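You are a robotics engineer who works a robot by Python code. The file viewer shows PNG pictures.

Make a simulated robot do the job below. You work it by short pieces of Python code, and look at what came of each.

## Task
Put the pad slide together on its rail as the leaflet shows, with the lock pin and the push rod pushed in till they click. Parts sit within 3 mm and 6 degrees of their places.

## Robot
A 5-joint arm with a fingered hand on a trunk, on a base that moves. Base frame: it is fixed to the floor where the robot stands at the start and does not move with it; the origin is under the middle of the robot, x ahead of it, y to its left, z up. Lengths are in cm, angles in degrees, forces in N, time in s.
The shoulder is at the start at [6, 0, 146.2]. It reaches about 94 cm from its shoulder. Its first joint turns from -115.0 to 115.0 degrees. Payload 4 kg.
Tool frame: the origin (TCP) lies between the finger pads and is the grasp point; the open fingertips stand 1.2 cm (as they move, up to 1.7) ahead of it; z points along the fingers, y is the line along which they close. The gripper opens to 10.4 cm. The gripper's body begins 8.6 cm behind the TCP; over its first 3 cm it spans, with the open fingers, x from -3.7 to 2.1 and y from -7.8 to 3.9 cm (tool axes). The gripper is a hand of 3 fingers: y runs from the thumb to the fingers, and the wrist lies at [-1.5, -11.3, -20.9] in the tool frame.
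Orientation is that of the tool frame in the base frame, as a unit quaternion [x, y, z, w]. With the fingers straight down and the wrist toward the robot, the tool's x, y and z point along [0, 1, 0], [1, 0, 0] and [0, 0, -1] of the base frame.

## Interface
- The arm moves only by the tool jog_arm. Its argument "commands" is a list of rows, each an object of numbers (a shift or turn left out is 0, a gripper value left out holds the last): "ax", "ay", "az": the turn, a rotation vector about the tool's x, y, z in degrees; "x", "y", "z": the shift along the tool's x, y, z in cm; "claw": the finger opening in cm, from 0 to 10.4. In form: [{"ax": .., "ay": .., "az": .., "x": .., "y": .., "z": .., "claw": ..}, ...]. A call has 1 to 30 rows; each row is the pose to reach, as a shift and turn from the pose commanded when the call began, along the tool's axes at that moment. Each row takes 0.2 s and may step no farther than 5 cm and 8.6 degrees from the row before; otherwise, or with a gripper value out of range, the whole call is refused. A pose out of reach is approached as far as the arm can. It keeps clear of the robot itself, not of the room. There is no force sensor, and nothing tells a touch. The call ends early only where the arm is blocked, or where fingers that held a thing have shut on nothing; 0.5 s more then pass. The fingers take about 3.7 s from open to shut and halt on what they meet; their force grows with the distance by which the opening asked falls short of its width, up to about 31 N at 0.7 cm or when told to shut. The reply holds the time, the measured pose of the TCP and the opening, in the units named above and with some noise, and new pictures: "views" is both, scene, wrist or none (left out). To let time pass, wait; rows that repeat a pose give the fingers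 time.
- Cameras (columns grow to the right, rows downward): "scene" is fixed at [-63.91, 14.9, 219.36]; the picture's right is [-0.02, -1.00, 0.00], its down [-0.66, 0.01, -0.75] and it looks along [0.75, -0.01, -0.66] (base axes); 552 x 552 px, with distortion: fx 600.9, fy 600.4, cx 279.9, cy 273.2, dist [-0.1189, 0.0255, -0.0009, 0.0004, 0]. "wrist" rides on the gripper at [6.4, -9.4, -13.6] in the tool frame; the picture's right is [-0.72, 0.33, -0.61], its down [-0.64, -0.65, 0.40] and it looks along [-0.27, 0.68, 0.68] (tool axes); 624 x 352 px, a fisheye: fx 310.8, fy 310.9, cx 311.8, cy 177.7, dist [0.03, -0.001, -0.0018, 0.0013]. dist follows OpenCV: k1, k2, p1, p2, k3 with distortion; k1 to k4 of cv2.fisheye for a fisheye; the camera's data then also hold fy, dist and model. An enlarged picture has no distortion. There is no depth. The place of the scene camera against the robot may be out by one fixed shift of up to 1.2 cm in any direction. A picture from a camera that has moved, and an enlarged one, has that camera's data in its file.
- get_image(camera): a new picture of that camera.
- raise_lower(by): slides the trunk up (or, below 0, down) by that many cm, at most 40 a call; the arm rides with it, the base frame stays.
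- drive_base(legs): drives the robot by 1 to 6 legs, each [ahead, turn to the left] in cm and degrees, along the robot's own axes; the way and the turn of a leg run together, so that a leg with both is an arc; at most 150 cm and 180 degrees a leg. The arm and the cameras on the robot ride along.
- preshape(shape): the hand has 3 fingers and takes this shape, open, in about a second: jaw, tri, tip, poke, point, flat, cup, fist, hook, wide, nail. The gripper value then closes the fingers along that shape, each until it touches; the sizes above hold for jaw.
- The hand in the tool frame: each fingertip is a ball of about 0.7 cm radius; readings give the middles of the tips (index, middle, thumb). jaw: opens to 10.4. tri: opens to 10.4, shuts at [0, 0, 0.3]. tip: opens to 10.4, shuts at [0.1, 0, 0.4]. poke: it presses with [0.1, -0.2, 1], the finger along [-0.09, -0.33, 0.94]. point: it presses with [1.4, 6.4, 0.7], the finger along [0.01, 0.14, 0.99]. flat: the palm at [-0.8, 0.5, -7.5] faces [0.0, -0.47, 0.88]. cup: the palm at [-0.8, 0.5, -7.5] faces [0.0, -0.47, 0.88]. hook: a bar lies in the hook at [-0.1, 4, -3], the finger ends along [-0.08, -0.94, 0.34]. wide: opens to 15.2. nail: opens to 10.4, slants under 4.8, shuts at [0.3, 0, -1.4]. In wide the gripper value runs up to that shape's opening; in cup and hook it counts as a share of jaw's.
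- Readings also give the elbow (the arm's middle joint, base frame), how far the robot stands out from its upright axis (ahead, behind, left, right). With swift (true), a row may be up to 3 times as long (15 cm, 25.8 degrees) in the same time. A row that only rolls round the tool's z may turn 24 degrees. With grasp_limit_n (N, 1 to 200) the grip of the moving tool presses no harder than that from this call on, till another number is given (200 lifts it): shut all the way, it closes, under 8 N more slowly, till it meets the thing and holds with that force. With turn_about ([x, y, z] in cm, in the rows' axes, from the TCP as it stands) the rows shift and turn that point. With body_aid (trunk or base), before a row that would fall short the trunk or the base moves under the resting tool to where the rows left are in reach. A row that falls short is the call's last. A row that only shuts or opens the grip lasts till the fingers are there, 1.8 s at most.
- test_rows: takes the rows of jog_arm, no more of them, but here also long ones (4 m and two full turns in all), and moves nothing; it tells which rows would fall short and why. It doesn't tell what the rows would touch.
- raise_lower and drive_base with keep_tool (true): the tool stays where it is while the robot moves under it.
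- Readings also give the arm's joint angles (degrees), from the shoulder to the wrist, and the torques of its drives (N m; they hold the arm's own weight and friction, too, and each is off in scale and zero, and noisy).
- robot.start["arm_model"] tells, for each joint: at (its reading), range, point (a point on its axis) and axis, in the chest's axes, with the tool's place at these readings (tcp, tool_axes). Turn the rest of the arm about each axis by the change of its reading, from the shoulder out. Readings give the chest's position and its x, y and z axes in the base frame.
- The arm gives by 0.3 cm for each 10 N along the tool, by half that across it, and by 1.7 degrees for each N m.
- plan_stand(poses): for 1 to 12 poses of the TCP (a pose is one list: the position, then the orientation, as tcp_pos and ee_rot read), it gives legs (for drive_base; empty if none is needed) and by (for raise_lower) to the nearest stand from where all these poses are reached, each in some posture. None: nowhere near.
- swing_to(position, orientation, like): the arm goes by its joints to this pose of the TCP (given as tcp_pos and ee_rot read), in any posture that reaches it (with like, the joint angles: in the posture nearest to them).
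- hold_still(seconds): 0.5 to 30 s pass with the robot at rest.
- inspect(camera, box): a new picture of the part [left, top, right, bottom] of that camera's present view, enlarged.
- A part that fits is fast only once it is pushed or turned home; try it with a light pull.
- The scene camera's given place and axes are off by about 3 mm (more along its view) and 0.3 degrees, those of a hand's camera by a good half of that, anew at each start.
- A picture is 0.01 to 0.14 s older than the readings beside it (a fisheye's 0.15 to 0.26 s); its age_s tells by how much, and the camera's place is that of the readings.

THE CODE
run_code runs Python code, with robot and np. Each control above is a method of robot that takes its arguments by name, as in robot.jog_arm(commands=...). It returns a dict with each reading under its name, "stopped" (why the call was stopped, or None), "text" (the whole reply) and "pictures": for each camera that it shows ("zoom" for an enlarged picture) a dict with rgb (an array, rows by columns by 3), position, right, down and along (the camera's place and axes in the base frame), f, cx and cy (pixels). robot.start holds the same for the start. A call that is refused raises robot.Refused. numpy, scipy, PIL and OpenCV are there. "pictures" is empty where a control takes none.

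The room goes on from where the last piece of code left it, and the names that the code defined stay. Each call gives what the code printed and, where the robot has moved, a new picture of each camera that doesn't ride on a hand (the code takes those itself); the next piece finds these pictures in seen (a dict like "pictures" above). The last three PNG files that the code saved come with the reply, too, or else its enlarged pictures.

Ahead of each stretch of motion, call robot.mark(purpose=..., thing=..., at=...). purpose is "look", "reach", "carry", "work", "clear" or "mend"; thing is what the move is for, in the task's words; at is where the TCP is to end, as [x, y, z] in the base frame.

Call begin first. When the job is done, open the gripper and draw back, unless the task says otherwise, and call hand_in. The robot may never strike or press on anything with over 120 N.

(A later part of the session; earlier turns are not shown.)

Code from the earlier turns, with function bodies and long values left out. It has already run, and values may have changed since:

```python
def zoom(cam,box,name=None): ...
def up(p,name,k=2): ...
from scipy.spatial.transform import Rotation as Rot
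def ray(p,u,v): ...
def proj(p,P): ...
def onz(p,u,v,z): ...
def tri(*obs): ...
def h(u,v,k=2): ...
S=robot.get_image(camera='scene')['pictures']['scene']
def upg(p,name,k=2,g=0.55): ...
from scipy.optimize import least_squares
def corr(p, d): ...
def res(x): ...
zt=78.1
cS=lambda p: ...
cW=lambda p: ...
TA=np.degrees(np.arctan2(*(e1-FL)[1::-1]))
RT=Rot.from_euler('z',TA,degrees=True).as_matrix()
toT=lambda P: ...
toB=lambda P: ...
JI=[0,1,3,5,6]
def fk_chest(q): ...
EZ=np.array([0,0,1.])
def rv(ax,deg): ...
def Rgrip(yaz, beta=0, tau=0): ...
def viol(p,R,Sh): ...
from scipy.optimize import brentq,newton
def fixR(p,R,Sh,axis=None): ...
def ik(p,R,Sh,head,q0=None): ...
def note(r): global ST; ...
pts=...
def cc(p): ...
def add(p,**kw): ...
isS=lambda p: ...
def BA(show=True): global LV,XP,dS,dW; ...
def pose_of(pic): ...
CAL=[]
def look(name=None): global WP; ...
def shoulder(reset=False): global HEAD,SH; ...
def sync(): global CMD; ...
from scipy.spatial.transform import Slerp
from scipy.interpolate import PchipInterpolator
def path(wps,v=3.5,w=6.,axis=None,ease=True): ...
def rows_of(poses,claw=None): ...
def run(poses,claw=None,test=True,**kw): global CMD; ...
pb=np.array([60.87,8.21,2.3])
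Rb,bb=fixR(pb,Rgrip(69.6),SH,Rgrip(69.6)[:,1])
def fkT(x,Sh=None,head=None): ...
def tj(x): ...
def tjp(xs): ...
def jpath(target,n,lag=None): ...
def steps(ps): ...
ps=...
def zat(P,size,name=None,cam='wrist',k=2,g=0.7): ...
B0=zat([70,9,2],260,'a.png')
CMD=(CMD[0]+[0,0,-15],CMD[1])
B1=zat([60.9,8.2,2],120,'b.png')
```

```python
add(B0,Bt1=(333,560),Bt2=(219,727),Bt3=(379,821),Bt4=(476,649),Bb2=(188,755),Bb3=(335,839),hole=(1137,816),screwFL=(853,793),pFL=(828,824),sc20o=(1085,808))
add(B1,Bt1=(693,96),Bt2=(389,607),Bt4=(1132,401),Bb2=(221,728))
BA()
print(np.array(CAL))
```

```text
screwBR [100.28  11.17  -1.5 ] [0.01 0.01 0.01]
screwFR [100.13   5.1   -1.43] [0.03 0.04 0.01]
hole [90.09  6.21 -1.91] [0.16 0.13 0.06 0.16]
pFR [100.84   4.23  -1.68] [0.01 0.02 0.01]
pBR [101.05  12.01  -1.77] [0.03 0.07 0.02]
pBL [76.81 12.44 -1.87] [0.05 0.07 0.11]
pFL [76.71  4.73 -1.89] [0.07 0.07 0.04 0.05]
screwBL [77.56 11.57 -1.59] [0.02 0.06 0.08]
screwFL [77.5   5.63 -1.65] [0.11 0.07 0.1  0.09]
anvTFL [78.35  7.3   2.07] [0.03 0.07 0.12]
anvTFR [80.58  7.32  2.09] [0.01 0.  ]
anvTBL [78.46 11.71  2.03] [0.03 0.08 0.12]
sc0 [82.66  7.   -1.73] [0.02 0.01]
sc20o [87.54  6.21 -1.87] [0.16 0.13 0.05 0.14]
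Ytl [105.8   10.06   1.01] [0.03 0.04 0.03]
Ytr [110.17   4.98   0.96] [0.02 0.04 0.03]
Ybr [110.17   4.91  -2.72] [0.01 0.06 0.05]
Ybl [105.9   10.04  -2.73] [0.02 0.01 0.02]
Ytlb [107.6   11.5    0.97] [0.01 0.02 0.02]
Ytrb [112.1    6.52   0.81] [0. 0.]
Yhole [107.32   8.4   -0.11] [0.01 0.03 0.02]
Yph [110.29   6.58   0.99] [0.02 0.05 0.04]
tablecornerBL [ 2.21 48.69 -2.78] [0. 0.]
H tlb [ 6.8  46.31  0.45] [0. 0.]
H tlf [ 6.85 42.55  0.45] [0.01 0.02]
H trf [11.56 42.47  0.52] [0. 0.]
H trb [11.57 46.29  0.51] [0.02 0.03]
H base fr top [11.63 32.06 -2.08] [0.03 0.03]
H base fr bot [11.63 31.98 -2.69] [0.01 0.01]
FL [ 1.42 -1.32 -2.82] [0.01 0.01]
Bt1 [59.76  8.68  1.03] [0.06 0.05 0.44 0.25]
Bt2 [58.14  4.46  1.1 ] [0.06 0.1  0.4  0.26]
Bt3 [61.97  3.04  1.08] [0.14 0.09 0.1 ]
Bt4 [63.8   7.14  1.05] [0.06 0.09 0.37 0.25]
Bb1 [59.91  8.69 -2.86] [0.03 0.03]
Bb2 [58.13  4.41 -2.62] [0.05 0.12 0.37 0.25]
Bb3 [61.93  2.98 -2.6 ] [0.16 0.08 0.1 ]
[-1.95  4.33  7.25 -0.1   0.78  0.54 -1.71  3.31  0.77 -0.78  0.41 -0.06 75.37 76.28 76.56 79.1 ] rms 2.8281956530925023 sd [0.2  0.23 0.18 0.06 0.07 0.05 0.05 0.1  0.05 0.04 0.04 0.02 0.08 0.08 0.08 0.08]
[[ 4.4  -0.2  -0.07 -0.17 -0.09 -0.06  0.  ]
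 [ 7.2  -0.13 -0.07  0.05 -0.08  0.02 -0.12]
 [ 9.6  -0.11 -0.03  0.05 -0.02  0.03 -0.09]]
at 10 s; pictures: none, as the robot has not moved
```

```python
dS=np.array([-1.,0.35,1.13,-0.27,-0.2,0.2]);dW=np.array([0.02,-0.1,0.01,-0.17,-0.24,-0.16])
PN={id(v):k for k,v in list(globals().items()) if isinstance(v,dict) and 'rgb' in v and k[0].isupper()}
for n,z in [('Bt1',3.9),('Bt2',3.9),('Bt3',3.9),('Bt4',3.9),('Bb2',0.07),('Bb3',.07),('hole',1.2),('pFL',1.2)]:
    print(n,[(PN.get(id(p)),toT(onz(cc(p),*h(*a),zt+z))[:2].round(2).tolist()) for p,a in pts[n]])
for p in (B0,B1,WP): print({k:v for k,v in p.items() if k!='rgb'})
for n,a,z in [('Bt1',(510,439),3.9),('Bt2',(451,542),3.9),('Bt4',(607,507),3.9),('Bb2',(421,565),.07)]: print(n,toT(onz(cW(WP),*h(*a),zt+z)))
B2=zat([60.9,8.2,2],120,'b.png',k=2);print({k:v for k,v in B2.items() if k!='rgb'})
```

```text
Bt1 [('SB', [59.64, 11.06]), ('W3', [59.65, 11.07]), ('B0', [59.05, 11.64]), ('B1', [59.78, 11.22])]
Bt2 [('SB', [58.1, 6.85]), ('W3', [58.08, 6.82]), ('B0', [57.5, 7.36]), ('B1', [58.21, 6.93])]
Bt3 [('SB', [62.14, 5.3]), ('W3', [62.15, 5.31]), ('B0', [61.63, 5.82])]
Bt4 [('SB', [63.7, 9.56]), ('W3', [63.73, 9.55]), ('B0', [63.2, 10.12]), ('B1', [63.88, 9.7])]
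Bb2 [('SB', [58.1, 6.79]), ('W3', [58.07, 6.82]), ('B0', [57.48, 7.29]), ('B1', [58.19, 6.94])]
Bb3 [('SB', [62.13, 5.28]), ('W3', [62.14, 5.3]), ('B0', [61.58, 5.78])]
hole [('S1', [90.07, 8.64]), ('W1', [90.12, 8.66]), ('A2', [90.08, 8.62]), ('B0', [89.58, 9.29])]
pFL [('W1', [76.49, 6.98]), ('A1', [76.61, 7.03]), ('SB', [76.64, 7.07]), ('B0', [76.16, 7.58])]
{'position': array([ 59.49,   0.72, 115.63]), 'right': array([ 0.63, -0.56,  0.54]), 'down': array([-0.33, -0.82, -0.47]), 'along': array([ 0.7 ,  0.12, -0.7 ]), 'f': 622.1, 'cx': 408.2, 'cy': 100.2, 'age_s': 0.233}
{'position': array([ 59.51,   0.71, 100.67]), 'right': array([ 0.63, -0.56,  0.54]), 'down': array([-0.33, -0.82, -0.47]), 'along': array([ 0.7 ,  0.12, -0.7 ]), 'f': 1387.0, 'cx': 599.1, 'cy': -140.2, 'age_s': 0.228}
{'position': array([ 59.51,   0.71, 100.67]), 'right': array([ 0.63, -0.56,  0.54]), 'down': array([-0.33, -0.82, -0.47]), 'along': array([ 0.7 ,  0.12, -0.7 ]), 'f': 310.8, 'cx': 311.8, 'cy': 177.7, 'fy': 310.9, 'dist': array([ 0.03, -0.  , -0.  ,  0.  ]), 'model': 'fisheye', 'age_s': 0.228}
Bt1 [59.69 11.19  3.9 ]
Bt2 [58.17  7.01  3.9 ]
Bt4 [63.78  9.63  3.9 ]
Bb2 [58.22  7.    0.07]
{'position': array([ 59.51,   0.71, 100.67]), 'right': array([ 0.63, -0.56,  0.54]), 'down': array([-0.33, -0.82, -0.47]), 'along': array([ 0.7 ,  0.12, -0.7 ]), 'f': 1387.0, 'cx': 599.1, 'cy': -140.2, 'age_s': 0.228}
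at 10 s; pictures: b.png
```

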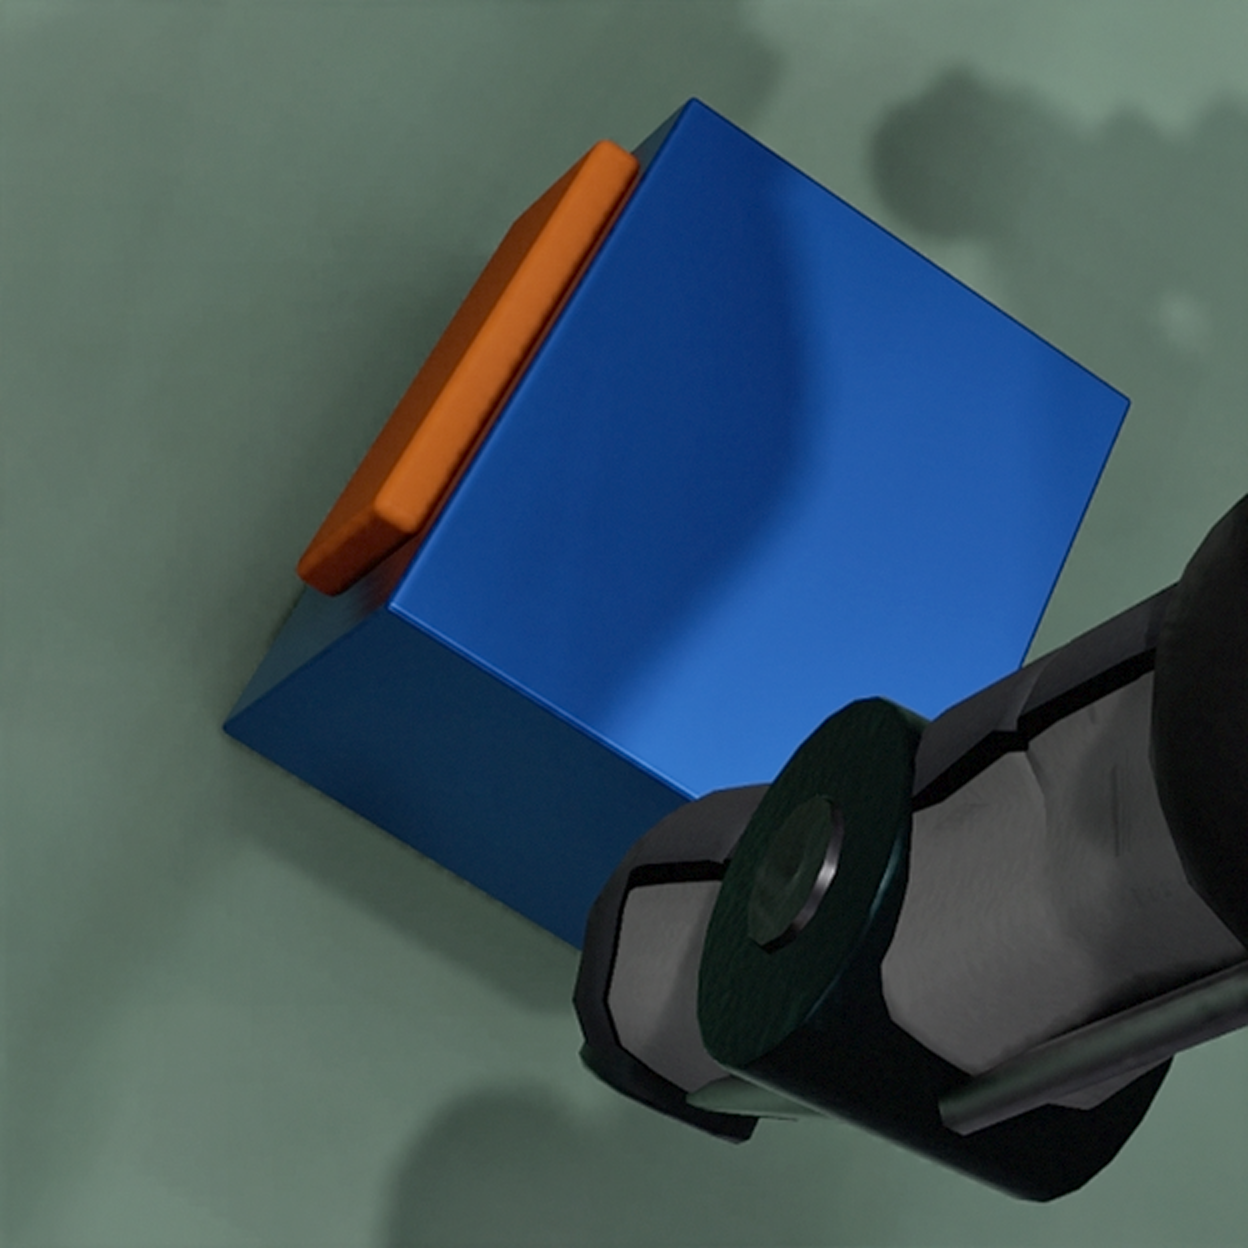

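```python
for n in pts: pts[n]=[(p,a) for p,a in pts[n] if p is not B0 and p is not B1]
def path(wps,v=3.5,w=6.,axis=None,nmin=3):
    P=np.array([CMD[0]]+[a[0] for a in wps],float);Rs=Rot.from_matrix([CMD[1]]+[a[1] for a in wps])
    d=np.maximum(np.maximum(np.linalg.norm(np.diff(P,axis=0),axis=1)/v,np.degrees((Rs[:-1].inv()*Rs[1:]).magnitude())/w),1e-3)
    s=np.r_[0,np.cumsum(d)];n=max(nmin,int(np.ceil(s[-1]+1.9)))
    sp=np.ones(n);sp[0]=0.6;sp[-2]=0.5;sp[-1]=0.04
    ss=np.clip(np.cumsum(sp)/sp.sum()*s[-1],0,s[-1]);Pi=PchipInterpolator(s,P)(ss);Ri=Slerp(s,Rs)(ss).as_matrix()
    return [(p,fixR(p,R,SH,(R[:,1] if isinstance(axis,str) else axis))[0]) for p,R in zip(Pi,Ri)]
run(path([(np.array([60.87,8.17,2.2]),Rb)],v=2,axis='y'),7.5)
B3=zat([60.9,8.2,2],140,'b.png');print(ST['fingertips'])
SB2=zat([60.9,8.2,4],60,'a.png',cam='scene',g=0.5)
```

```text
t 10.9 stop None tcpT [61.01  8.1   2.25] open 7.75 base [ 46.41 -40.01] 1.16 q [-76.2  75.2 105.9 -38.7   9.9] tq [ -0.26 -18.13  -1.45  -0.73  -0.08]
rows 5 meas [61.04  8.17  2.27] err [0.17 0.   0.07] [ 0.19 -0.03 -0.24]
[[0.6, 4.5, 0.42], [-1.06, 4.52, 0.38], [-0.06, -4.6, 0.35]]
at 11 s; pictures: scene, b.png, a.png
```

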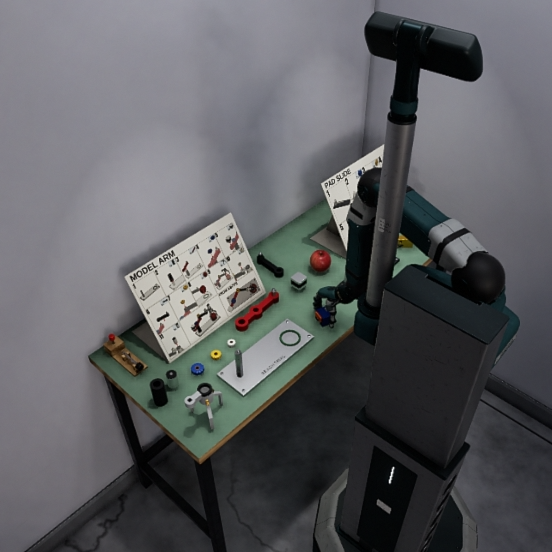

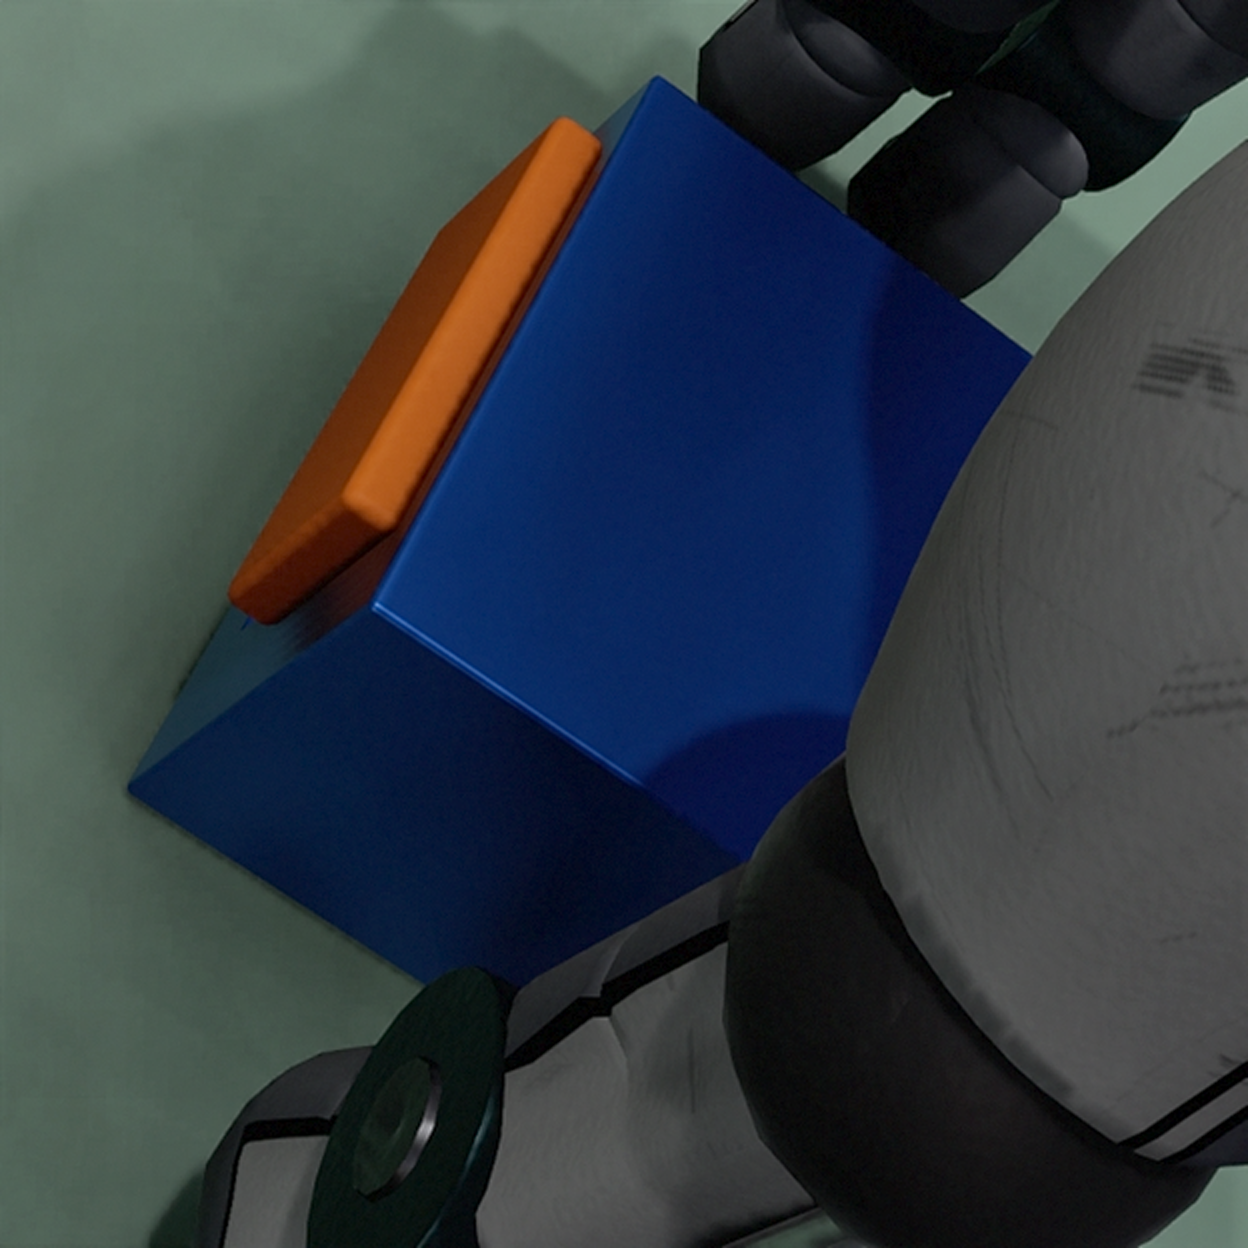

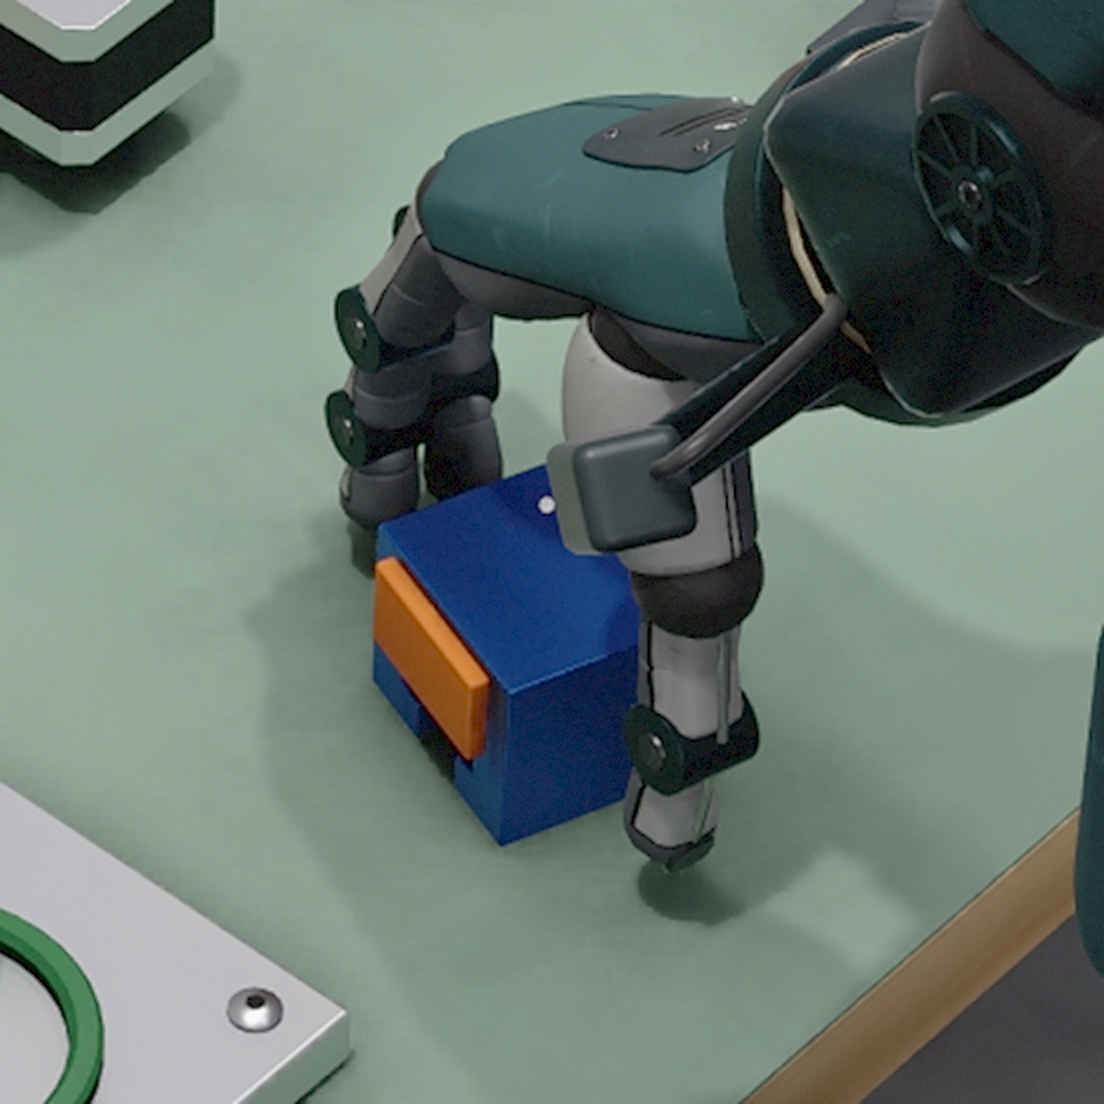

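```python
add(B3,Bt1=(656,74),Bt2=(373,606),Bb2=(126,790))
BA(False)
for n in ('Bt1','Bt2','Bt3','Bt4','Bb2','hole','pFL','pFR','pBR','pBL','anvTFL','anvTBL'): print(n,toT(XP[n]))
def grip(c,n=1,**kw):
    r=note(robot.jog_arm(commands=[dict(claw=c)]*n,**kw));shoulder();print(look()[0],r['fingertips']);return r
grip(0,grasp_limit_n=15)
B4=zat([60.9,8.2,2],140,'b.png')
```

```text
[-1.17  0.12  1.13 -0.28 -0.08  0.31  0.16 -0.11  0.15 -0.28 -0.12 -0.11 78.2  79.33 79.58 82.03] rms 0.4708202242876711 sd [0.21 0.26 0.26 0.07 0.07 0.05 0.06 0.17 0.04 0.04 0.05 0.02 0.12 0.12 0.12 0.12]
Bt1 [59.93 11.01  3.93]
Bt2 [58.39  6.82  3.93]
Bt3 [62.45  5.28  3.93]
Bt4 [64.02  9.52  3.94]
Bb2 [58.41  6.83  0.07]
hole [90.4   8.53  1.24]
pFL [76.94  7.    1.2 ]
pFR [101.84   6.91   1.2 ]
pBR [101.91  14.88   1.16]
pBL [76.93 14.91  1.22]
anvTFL [78.61  9.68  5.21]
anvTBL [78.67 14.2   5.19]
t 13.1 stop None tcpT [61.03  8.1   2.22] open 4.12 base [ 46.41 -40.01] 1.16 q [-76.2  75.3 105.9 -38.8   9.9] tq [  0.21 -18.33  -1.94  -0.83  -0.03]
[61.04  8.18  2.25] [[0.54, 2.47, 0.44], [-1.05, 2.6, 0.28], [0.05, -3.02, 0.32]]
at 13 s; pictures: scene, b.png
```

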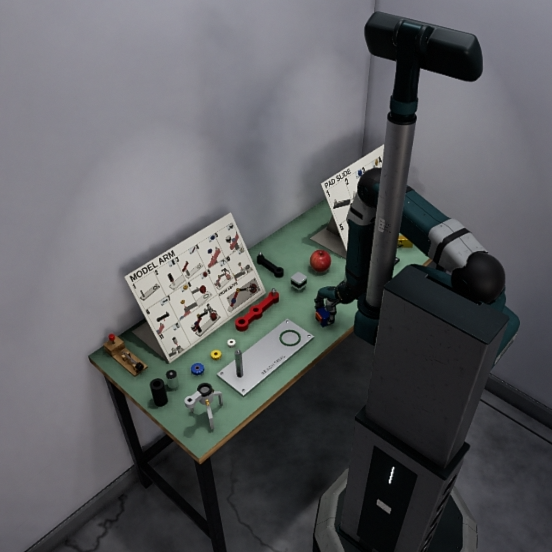

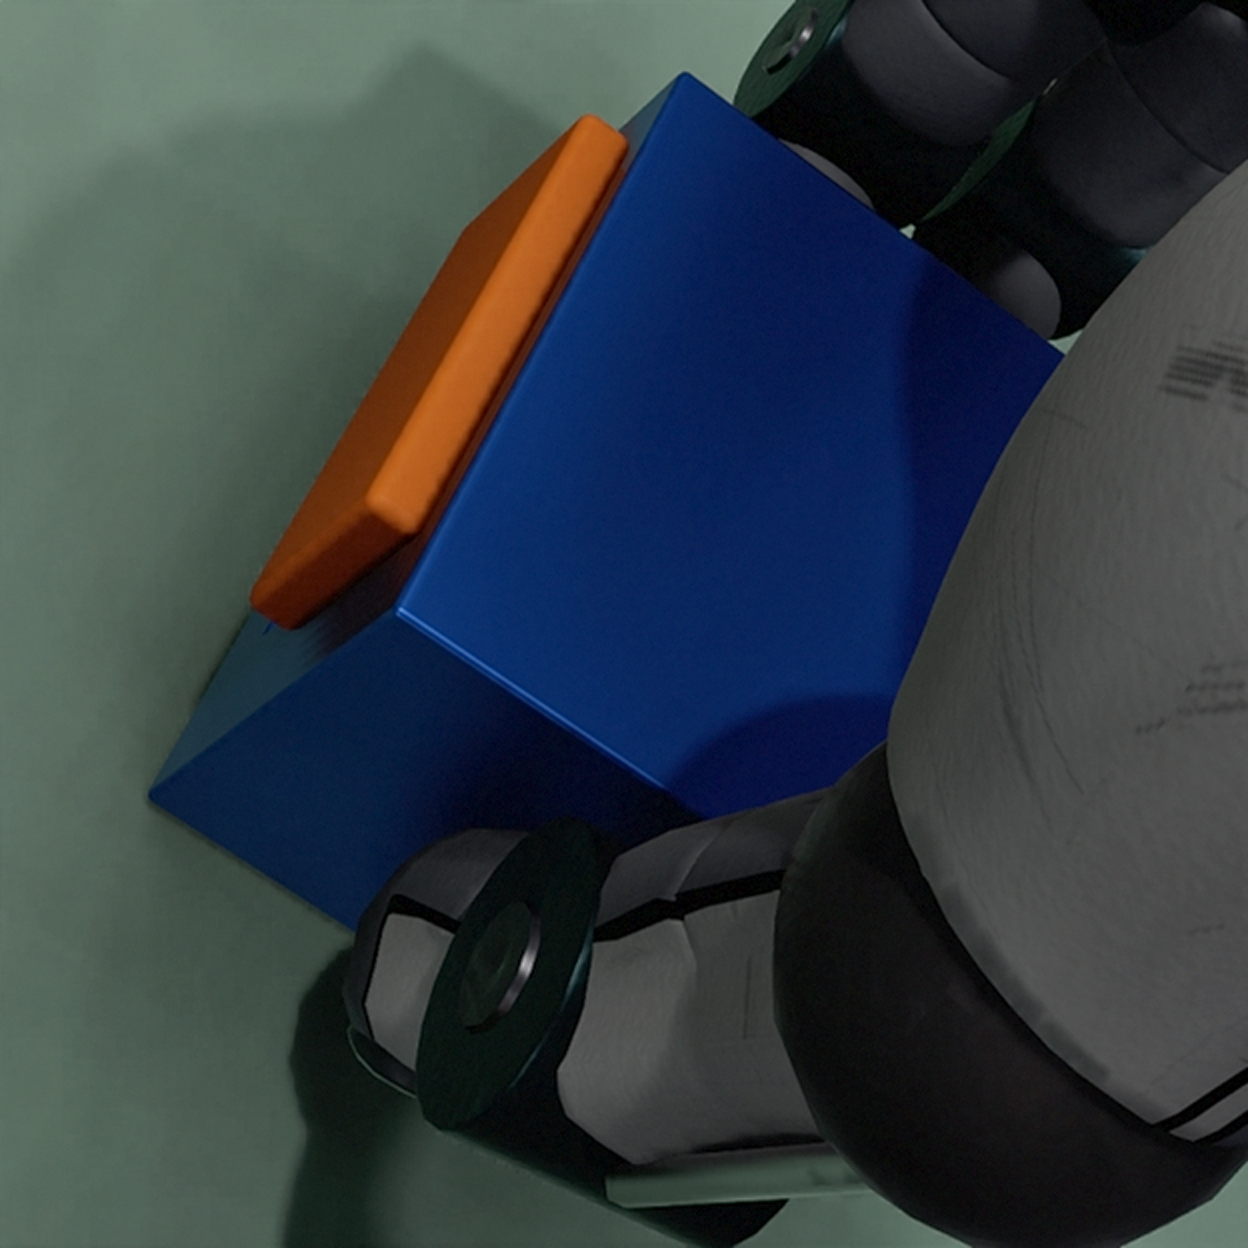

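```python
def rayT(p,a,k=2):
    o,d=ray(cc(p),*h(*a,k));return toT(o),RT.T@d
def projT(p,P,k=2): return (proj(cc(p),toB(P))+.5)*k-.5
def onT(p,a,z,k=2):
    o,d=rayT(p,a,k);return o+d*(z-o[2])/d[2]
def fit(P0,R0,pobs,lobs=(),sp=(1,1,1),sr=(5,5,5),sig=0.012):
    # pobs: (pic,pixel,modelpoint); lobs: (pic,pixel,A,B)
    pr=[(rayT(p,a),np.array(m,float),(3 if isS(p) else 1)) for p,a,m in pobs];lr=[(rayT(p,a),np.array(A,float),np.array(B,float),(3 if isS(p) else 1)) for p,a,A,B in lobs]
    def f(x):
        P=P0+x[:3];R=Rot.from_rotvec(np.radians(x[3:])).as_matrix()@R0;r=[]
        for (o,d),m,s_ in pr: r+=list(np.cross(P+R@m-o,d)/sig/s_)
        for (o,d),A,B,s_ in lr:
            n=np.cross(R@(B-A),d);r.append((P+R@A-o)@n/np.linalg.norm(n)/sig/s_)
        return np.r_[r,x[:3]/np.array(sp),x[3:]/np.array(sr)]
    s=least_squares(f,np.zeros(6));x=s.x
    P=P0+x[:3];R=Rot.from_rotvec(np.radians(x[3:])).as_matrix()@R0
    print('fit',P,'rpy',Rot.from_matrix(R).as_euler('xyz',degrees=True),'maxres',np.abs(s.fun[:-6]).max().round(1),'sd',np.sqrt(np.diag(np.linalg.inv(s.jac.T@s.jac))))
    return P,R
ZT=LV[0]-zt;ZP=LV[1]-zt;HB=3.85;LB=4.35;WB=4.51
MB=dict(t1=(-LB/2,WB/2,HB),t2=(-LB/2,-WB/2,HB),t3=(LB/2,-WB/2,HB),t4=(LB/2,WB/2,HB),b1=(-LB/2,WB/2,0),b2=(-LB/2,-WB/2,0),b3=(LB/2,-WB/2,0))
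def fitblue(p,P0,R0,t1,t2,b2,e14,e23,eb,**kw):
    return fit(P0,R0,[(p,a,MB[n]) for n,a in (('t1',t1),('t2',t2),('b2',b2)) if a],[(p,a,MB[m],MB[n]) for a,m,n in ((e14,'t1','t4'),(e23,'t2','t3'),(eb,'b2','b3')) if a],**kw)
P0=np.array([61.2,8.16,ZT]);R0=rv(EZ,-20.5)
fitblue(B3,P0,R0,(656,73),(373,606),(125,790),(1030,356),(640,785),(425,984))
PBl,RBl=fitblue(B4,P0,R0,(683,69),(398,610),(146,797),(1062,352),(660,785),(355,932),sp=(1,1,.05),sr=(.1,.1,5))
def rel(P,R):
    p,Rt=pose_of(WP);return Rt.T@(P-p),Rt.T@R
def held(G,pose=None):
    p,Rt=pose_of(WP) if pose is None else pose;return p+Rt@G[0],Rt@G[1]
def toolfor(G,P,R):
    Rt=R@G[1].T;return np.array(P,float)-Rt@G[0],Rt
G=rel(PBl,RBl);print(G[0])
VR=11.94
tp,tR=toolfor(G,[94.3,VR,ZP],np.eye(3))
def sim(legs,st=None):
    if st is None:
        x,y,hd=ST['robot x, y, heading'];c=toT([x,y,0])[:2];a=np.radians(hd-TA)
    else: c=np.array(st[:2],float);a=np.radians(st[2])
    tr=[]
    for d,t in legs:
        for i in range(20):
            a+=np.radians(t)/40;c=c+d/20*np.array([np.cos(a),np.sin(a)]);a+=np.radians(t)/40;tr.append([*c,np.degrees(a)])
    return np.array(tr)
def shof(s,z=None): return np.array([s[0]+6*np.cos(np.radians(s[2])),s[1]+6*np.sin(np.radians(s[2])),SH[2] if z is None else z])
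def handtr(tr):
    x,y,hd=ST['robot x, y, heading'];c=toT([x,y,0]);l=rv(EZ,hd-TA).T@(pose_of(WP)[0]-c)
    return np.array([(rv(EZ,s[2])@l)[:2]+s[:2] for s in tr])
d1=brentq(lambda d:viol(tp,tR,shof(sim([[d,-8],[20,22]])[-1])),20,50)
tr=sim([[d1,-8],[20,22]]);print(d1,tr[-1],shof(tr[-1]));print(handtr(tr)[3::4])
```

```text
fit [61.26  8.25 -0.11] rpy [ -0.15   0.28 -20.19] maxres 0.6 sd [0.02 0.02 0.03 0.19 0.24 0.2 ]
fit [61.16  8.12  0.1 ] rpy [ -0.05   0.03 -20.11] maxres 0.7 sd [0.01 0.02 0.03 0.09 0.09 0.17]
[-0.36 -0.02  2.12]
30.84517259873621 [ 97.02 -40.1   15.16] [102.81 -38.53  53.35]
[[68.55  7.79]
 [76.04  7.19]
 [83.52  6.38]
 [90.97  5.37]
 [98.38  4.14]
 [98.8   5.31]
 [99.13  6.51]
 [99.37  7.73]
 [99.51  8.96]
 [99.55 10.2 ]]
at 13 s; pictures: none, as the robot has not moved
```

```python
robot.mark(purpose='carry',thing='blue carriage of the pad slide',at=toB([96,VR,3.4]).round(1).tolist())
run(path([(CMD[0]+[0,0.8,7],CMD[1])],v=2.5,axis='y'))
d1=brentq(lambda d:viol(tp,tR,shof(sim([[d,-8],[20,25]])[-1])),20,50)
if 3.8<ST['opening']<4.5:
    note(robot.drive_base(legs=[[round(d1,1),-8],[20,25]]));sync();print(CMD[0],SH,viol(*CMD,SH),viol(tp,tR,SH))
    upg(WP,'a.png',2,0.7)
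    C1=zat(held(G)[0]+[0,0,2],140,'b.png')
    C2=zat([91,11,1.5],110,'c.png')
```

```text
t 14.4 stop None tcpT [60.97  9.    9.23] open 4.04 base [ 46.41 -40.01] 1.16 q [-76.5  63.5 113.7 -34.8  10.1] tq [ -0.53 -18.62  -2.59  -0.79   0.03]
rows 5 meas [61.15  8.92  9.42] err [ 0.28 -0.05  0.22] [ 0.02 -0.06 -0.11]
t 18.3 stop None tcpT [97.68 11.44  9.17] open 4.1 base [ 97.83 -39.67] 18.06 q [-76.5  63.6 113.7 -34.9  10.1] tq [  0.08 -18.16  -2.18  -0.84  -0.08]
[97.63 11.44  9.3 ] [103.5  -37.8   53.25] 0.15408107447914152 -0.7055704674648217
at 18 s; pictures: scene, a.png, b.png, c.png
```

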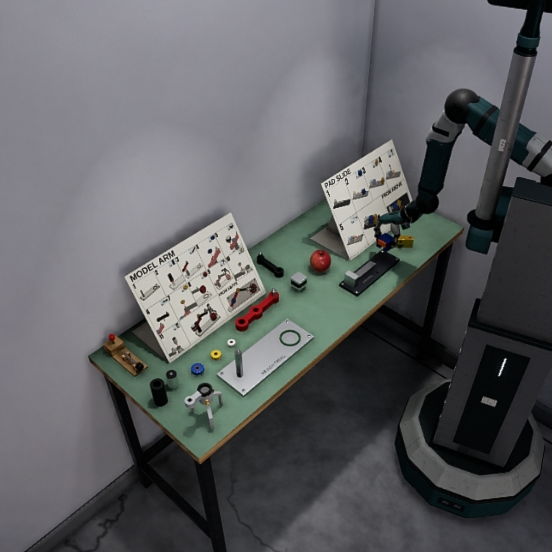

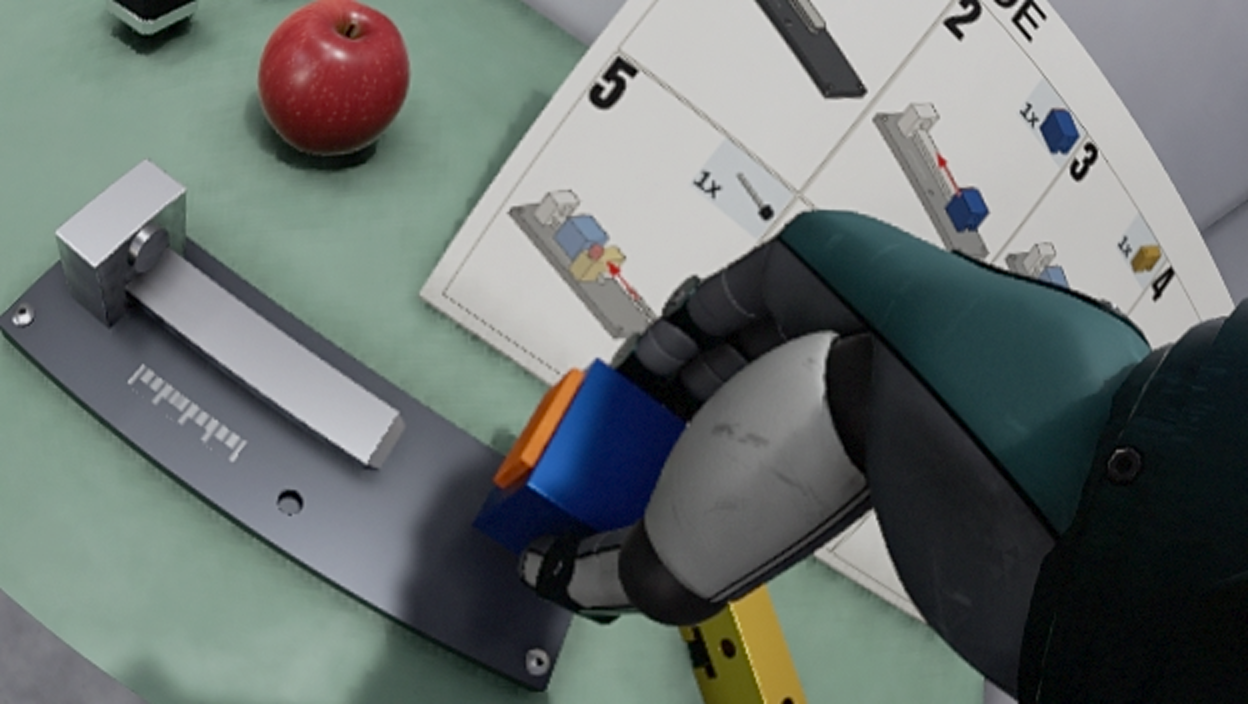

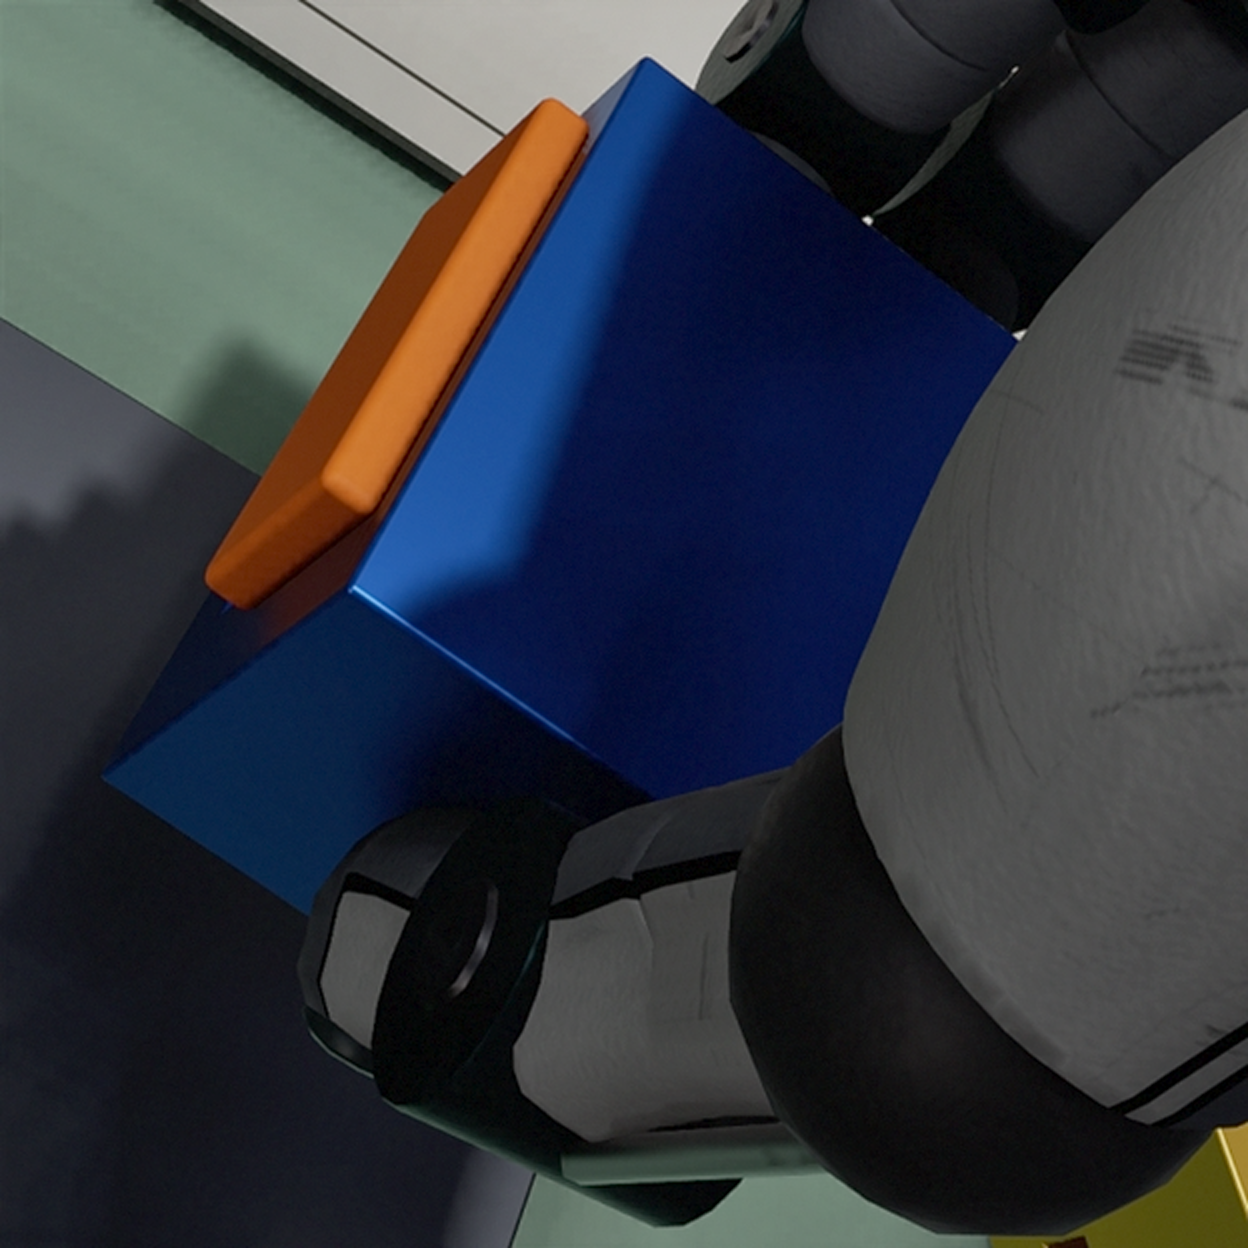

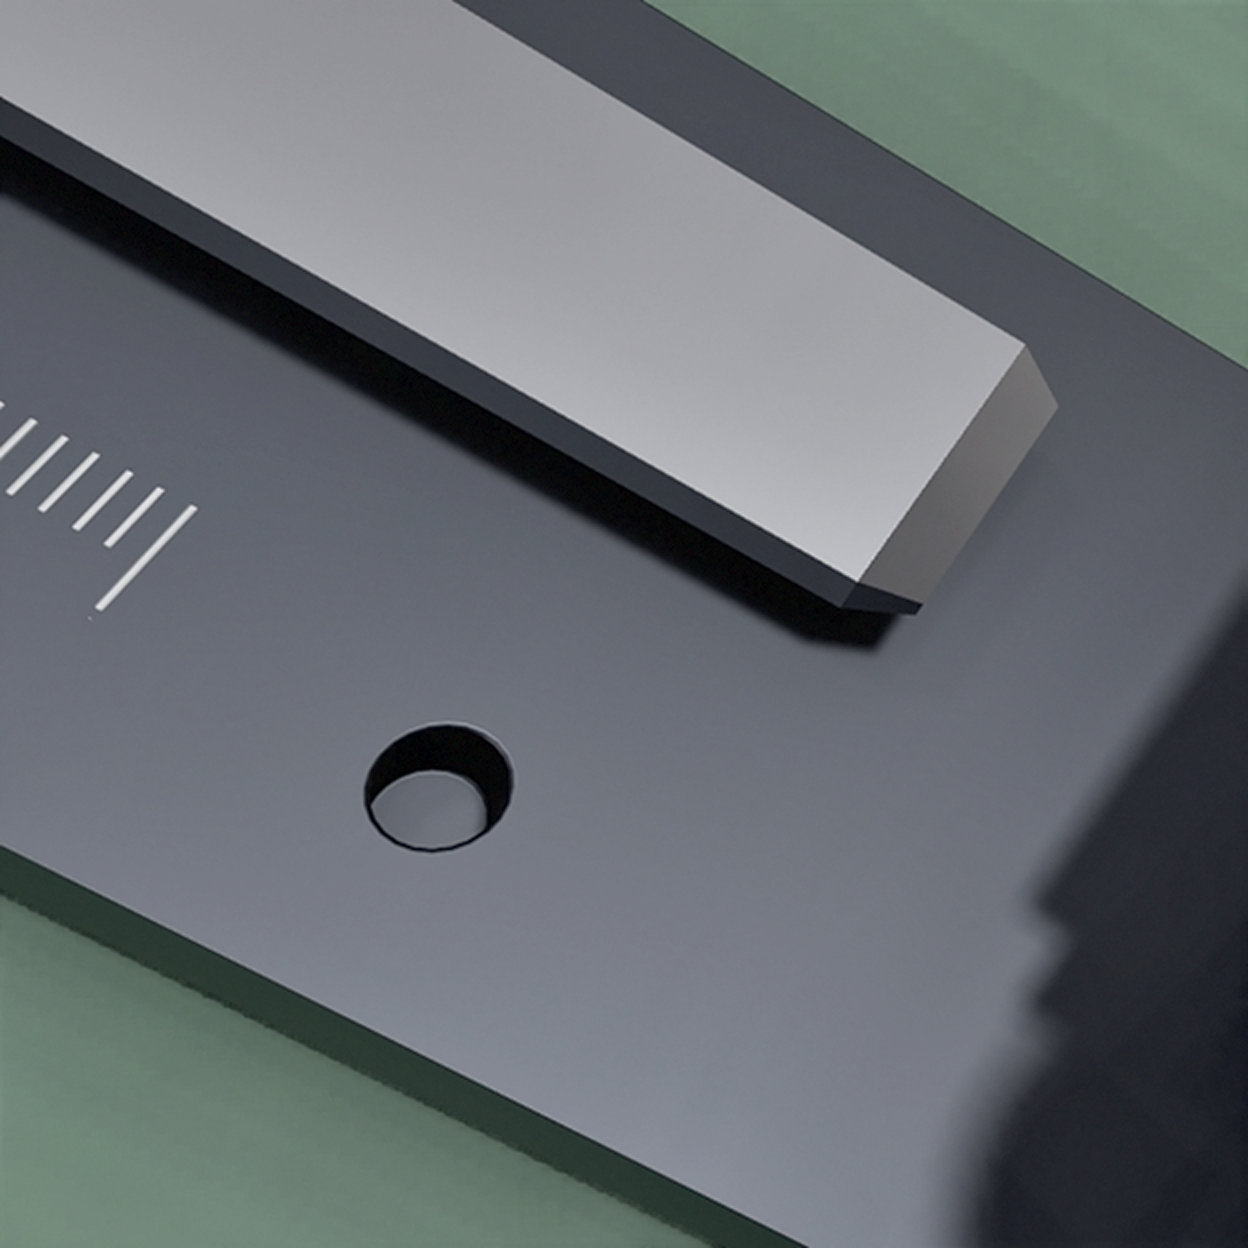

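```python
C3=zat([79.5,10.5,3],110,'a.png')
C4=zat([101,8,1.2],70,'b.png',g=0.55)
SC=zat([90,11,3],85,'c.png',cam='scene')
PBl,RBl=fitblue(C1,*held(G),(645,55),(350,589),(100,779),(1019,341),(575,740),(306,912))
print(held(G)[0],Rot.from_matrix(held(G)[1]).as_euler('xyz',degrees=True))
print(onT(C2,(439,787),ZP),onT(C2,(99,609),ZP),[onT(C2,a,ZP+1.45) for a in [(1025,346),(858,582),(455,0),(0,97)]],[onT(C2,a,ZP) for a in [(643,0),(1247,370),(0,846),(805,1247)]])
```

```text
fit [97.79 11.41  7.15] rpy [-0.37  0.06 -3.8 ] maxres 0.8 sd [0.02 0.02 0.03 0.18 0.24 0.21]
[97.76 11.42  7.16] [-0.15  0.11 -2.98]
[90.39  8.78  1.23] [87.81  8.78  1.23] [array([92.  , 13.45,  2.68]), array([92.  , 11.04,  2.68]), array([86.94, 13.49,  2.68]), array([85.27, 11.05,  2.68])] [array([87.66, 15.17,  1.23]), array([93.74, 15.15,  1.23]), array([88.39,  7.18,  1.23]), array([94.39,  7.17,  1.23])]
at 18 s; pictures: a.png, b.png, c.png
```

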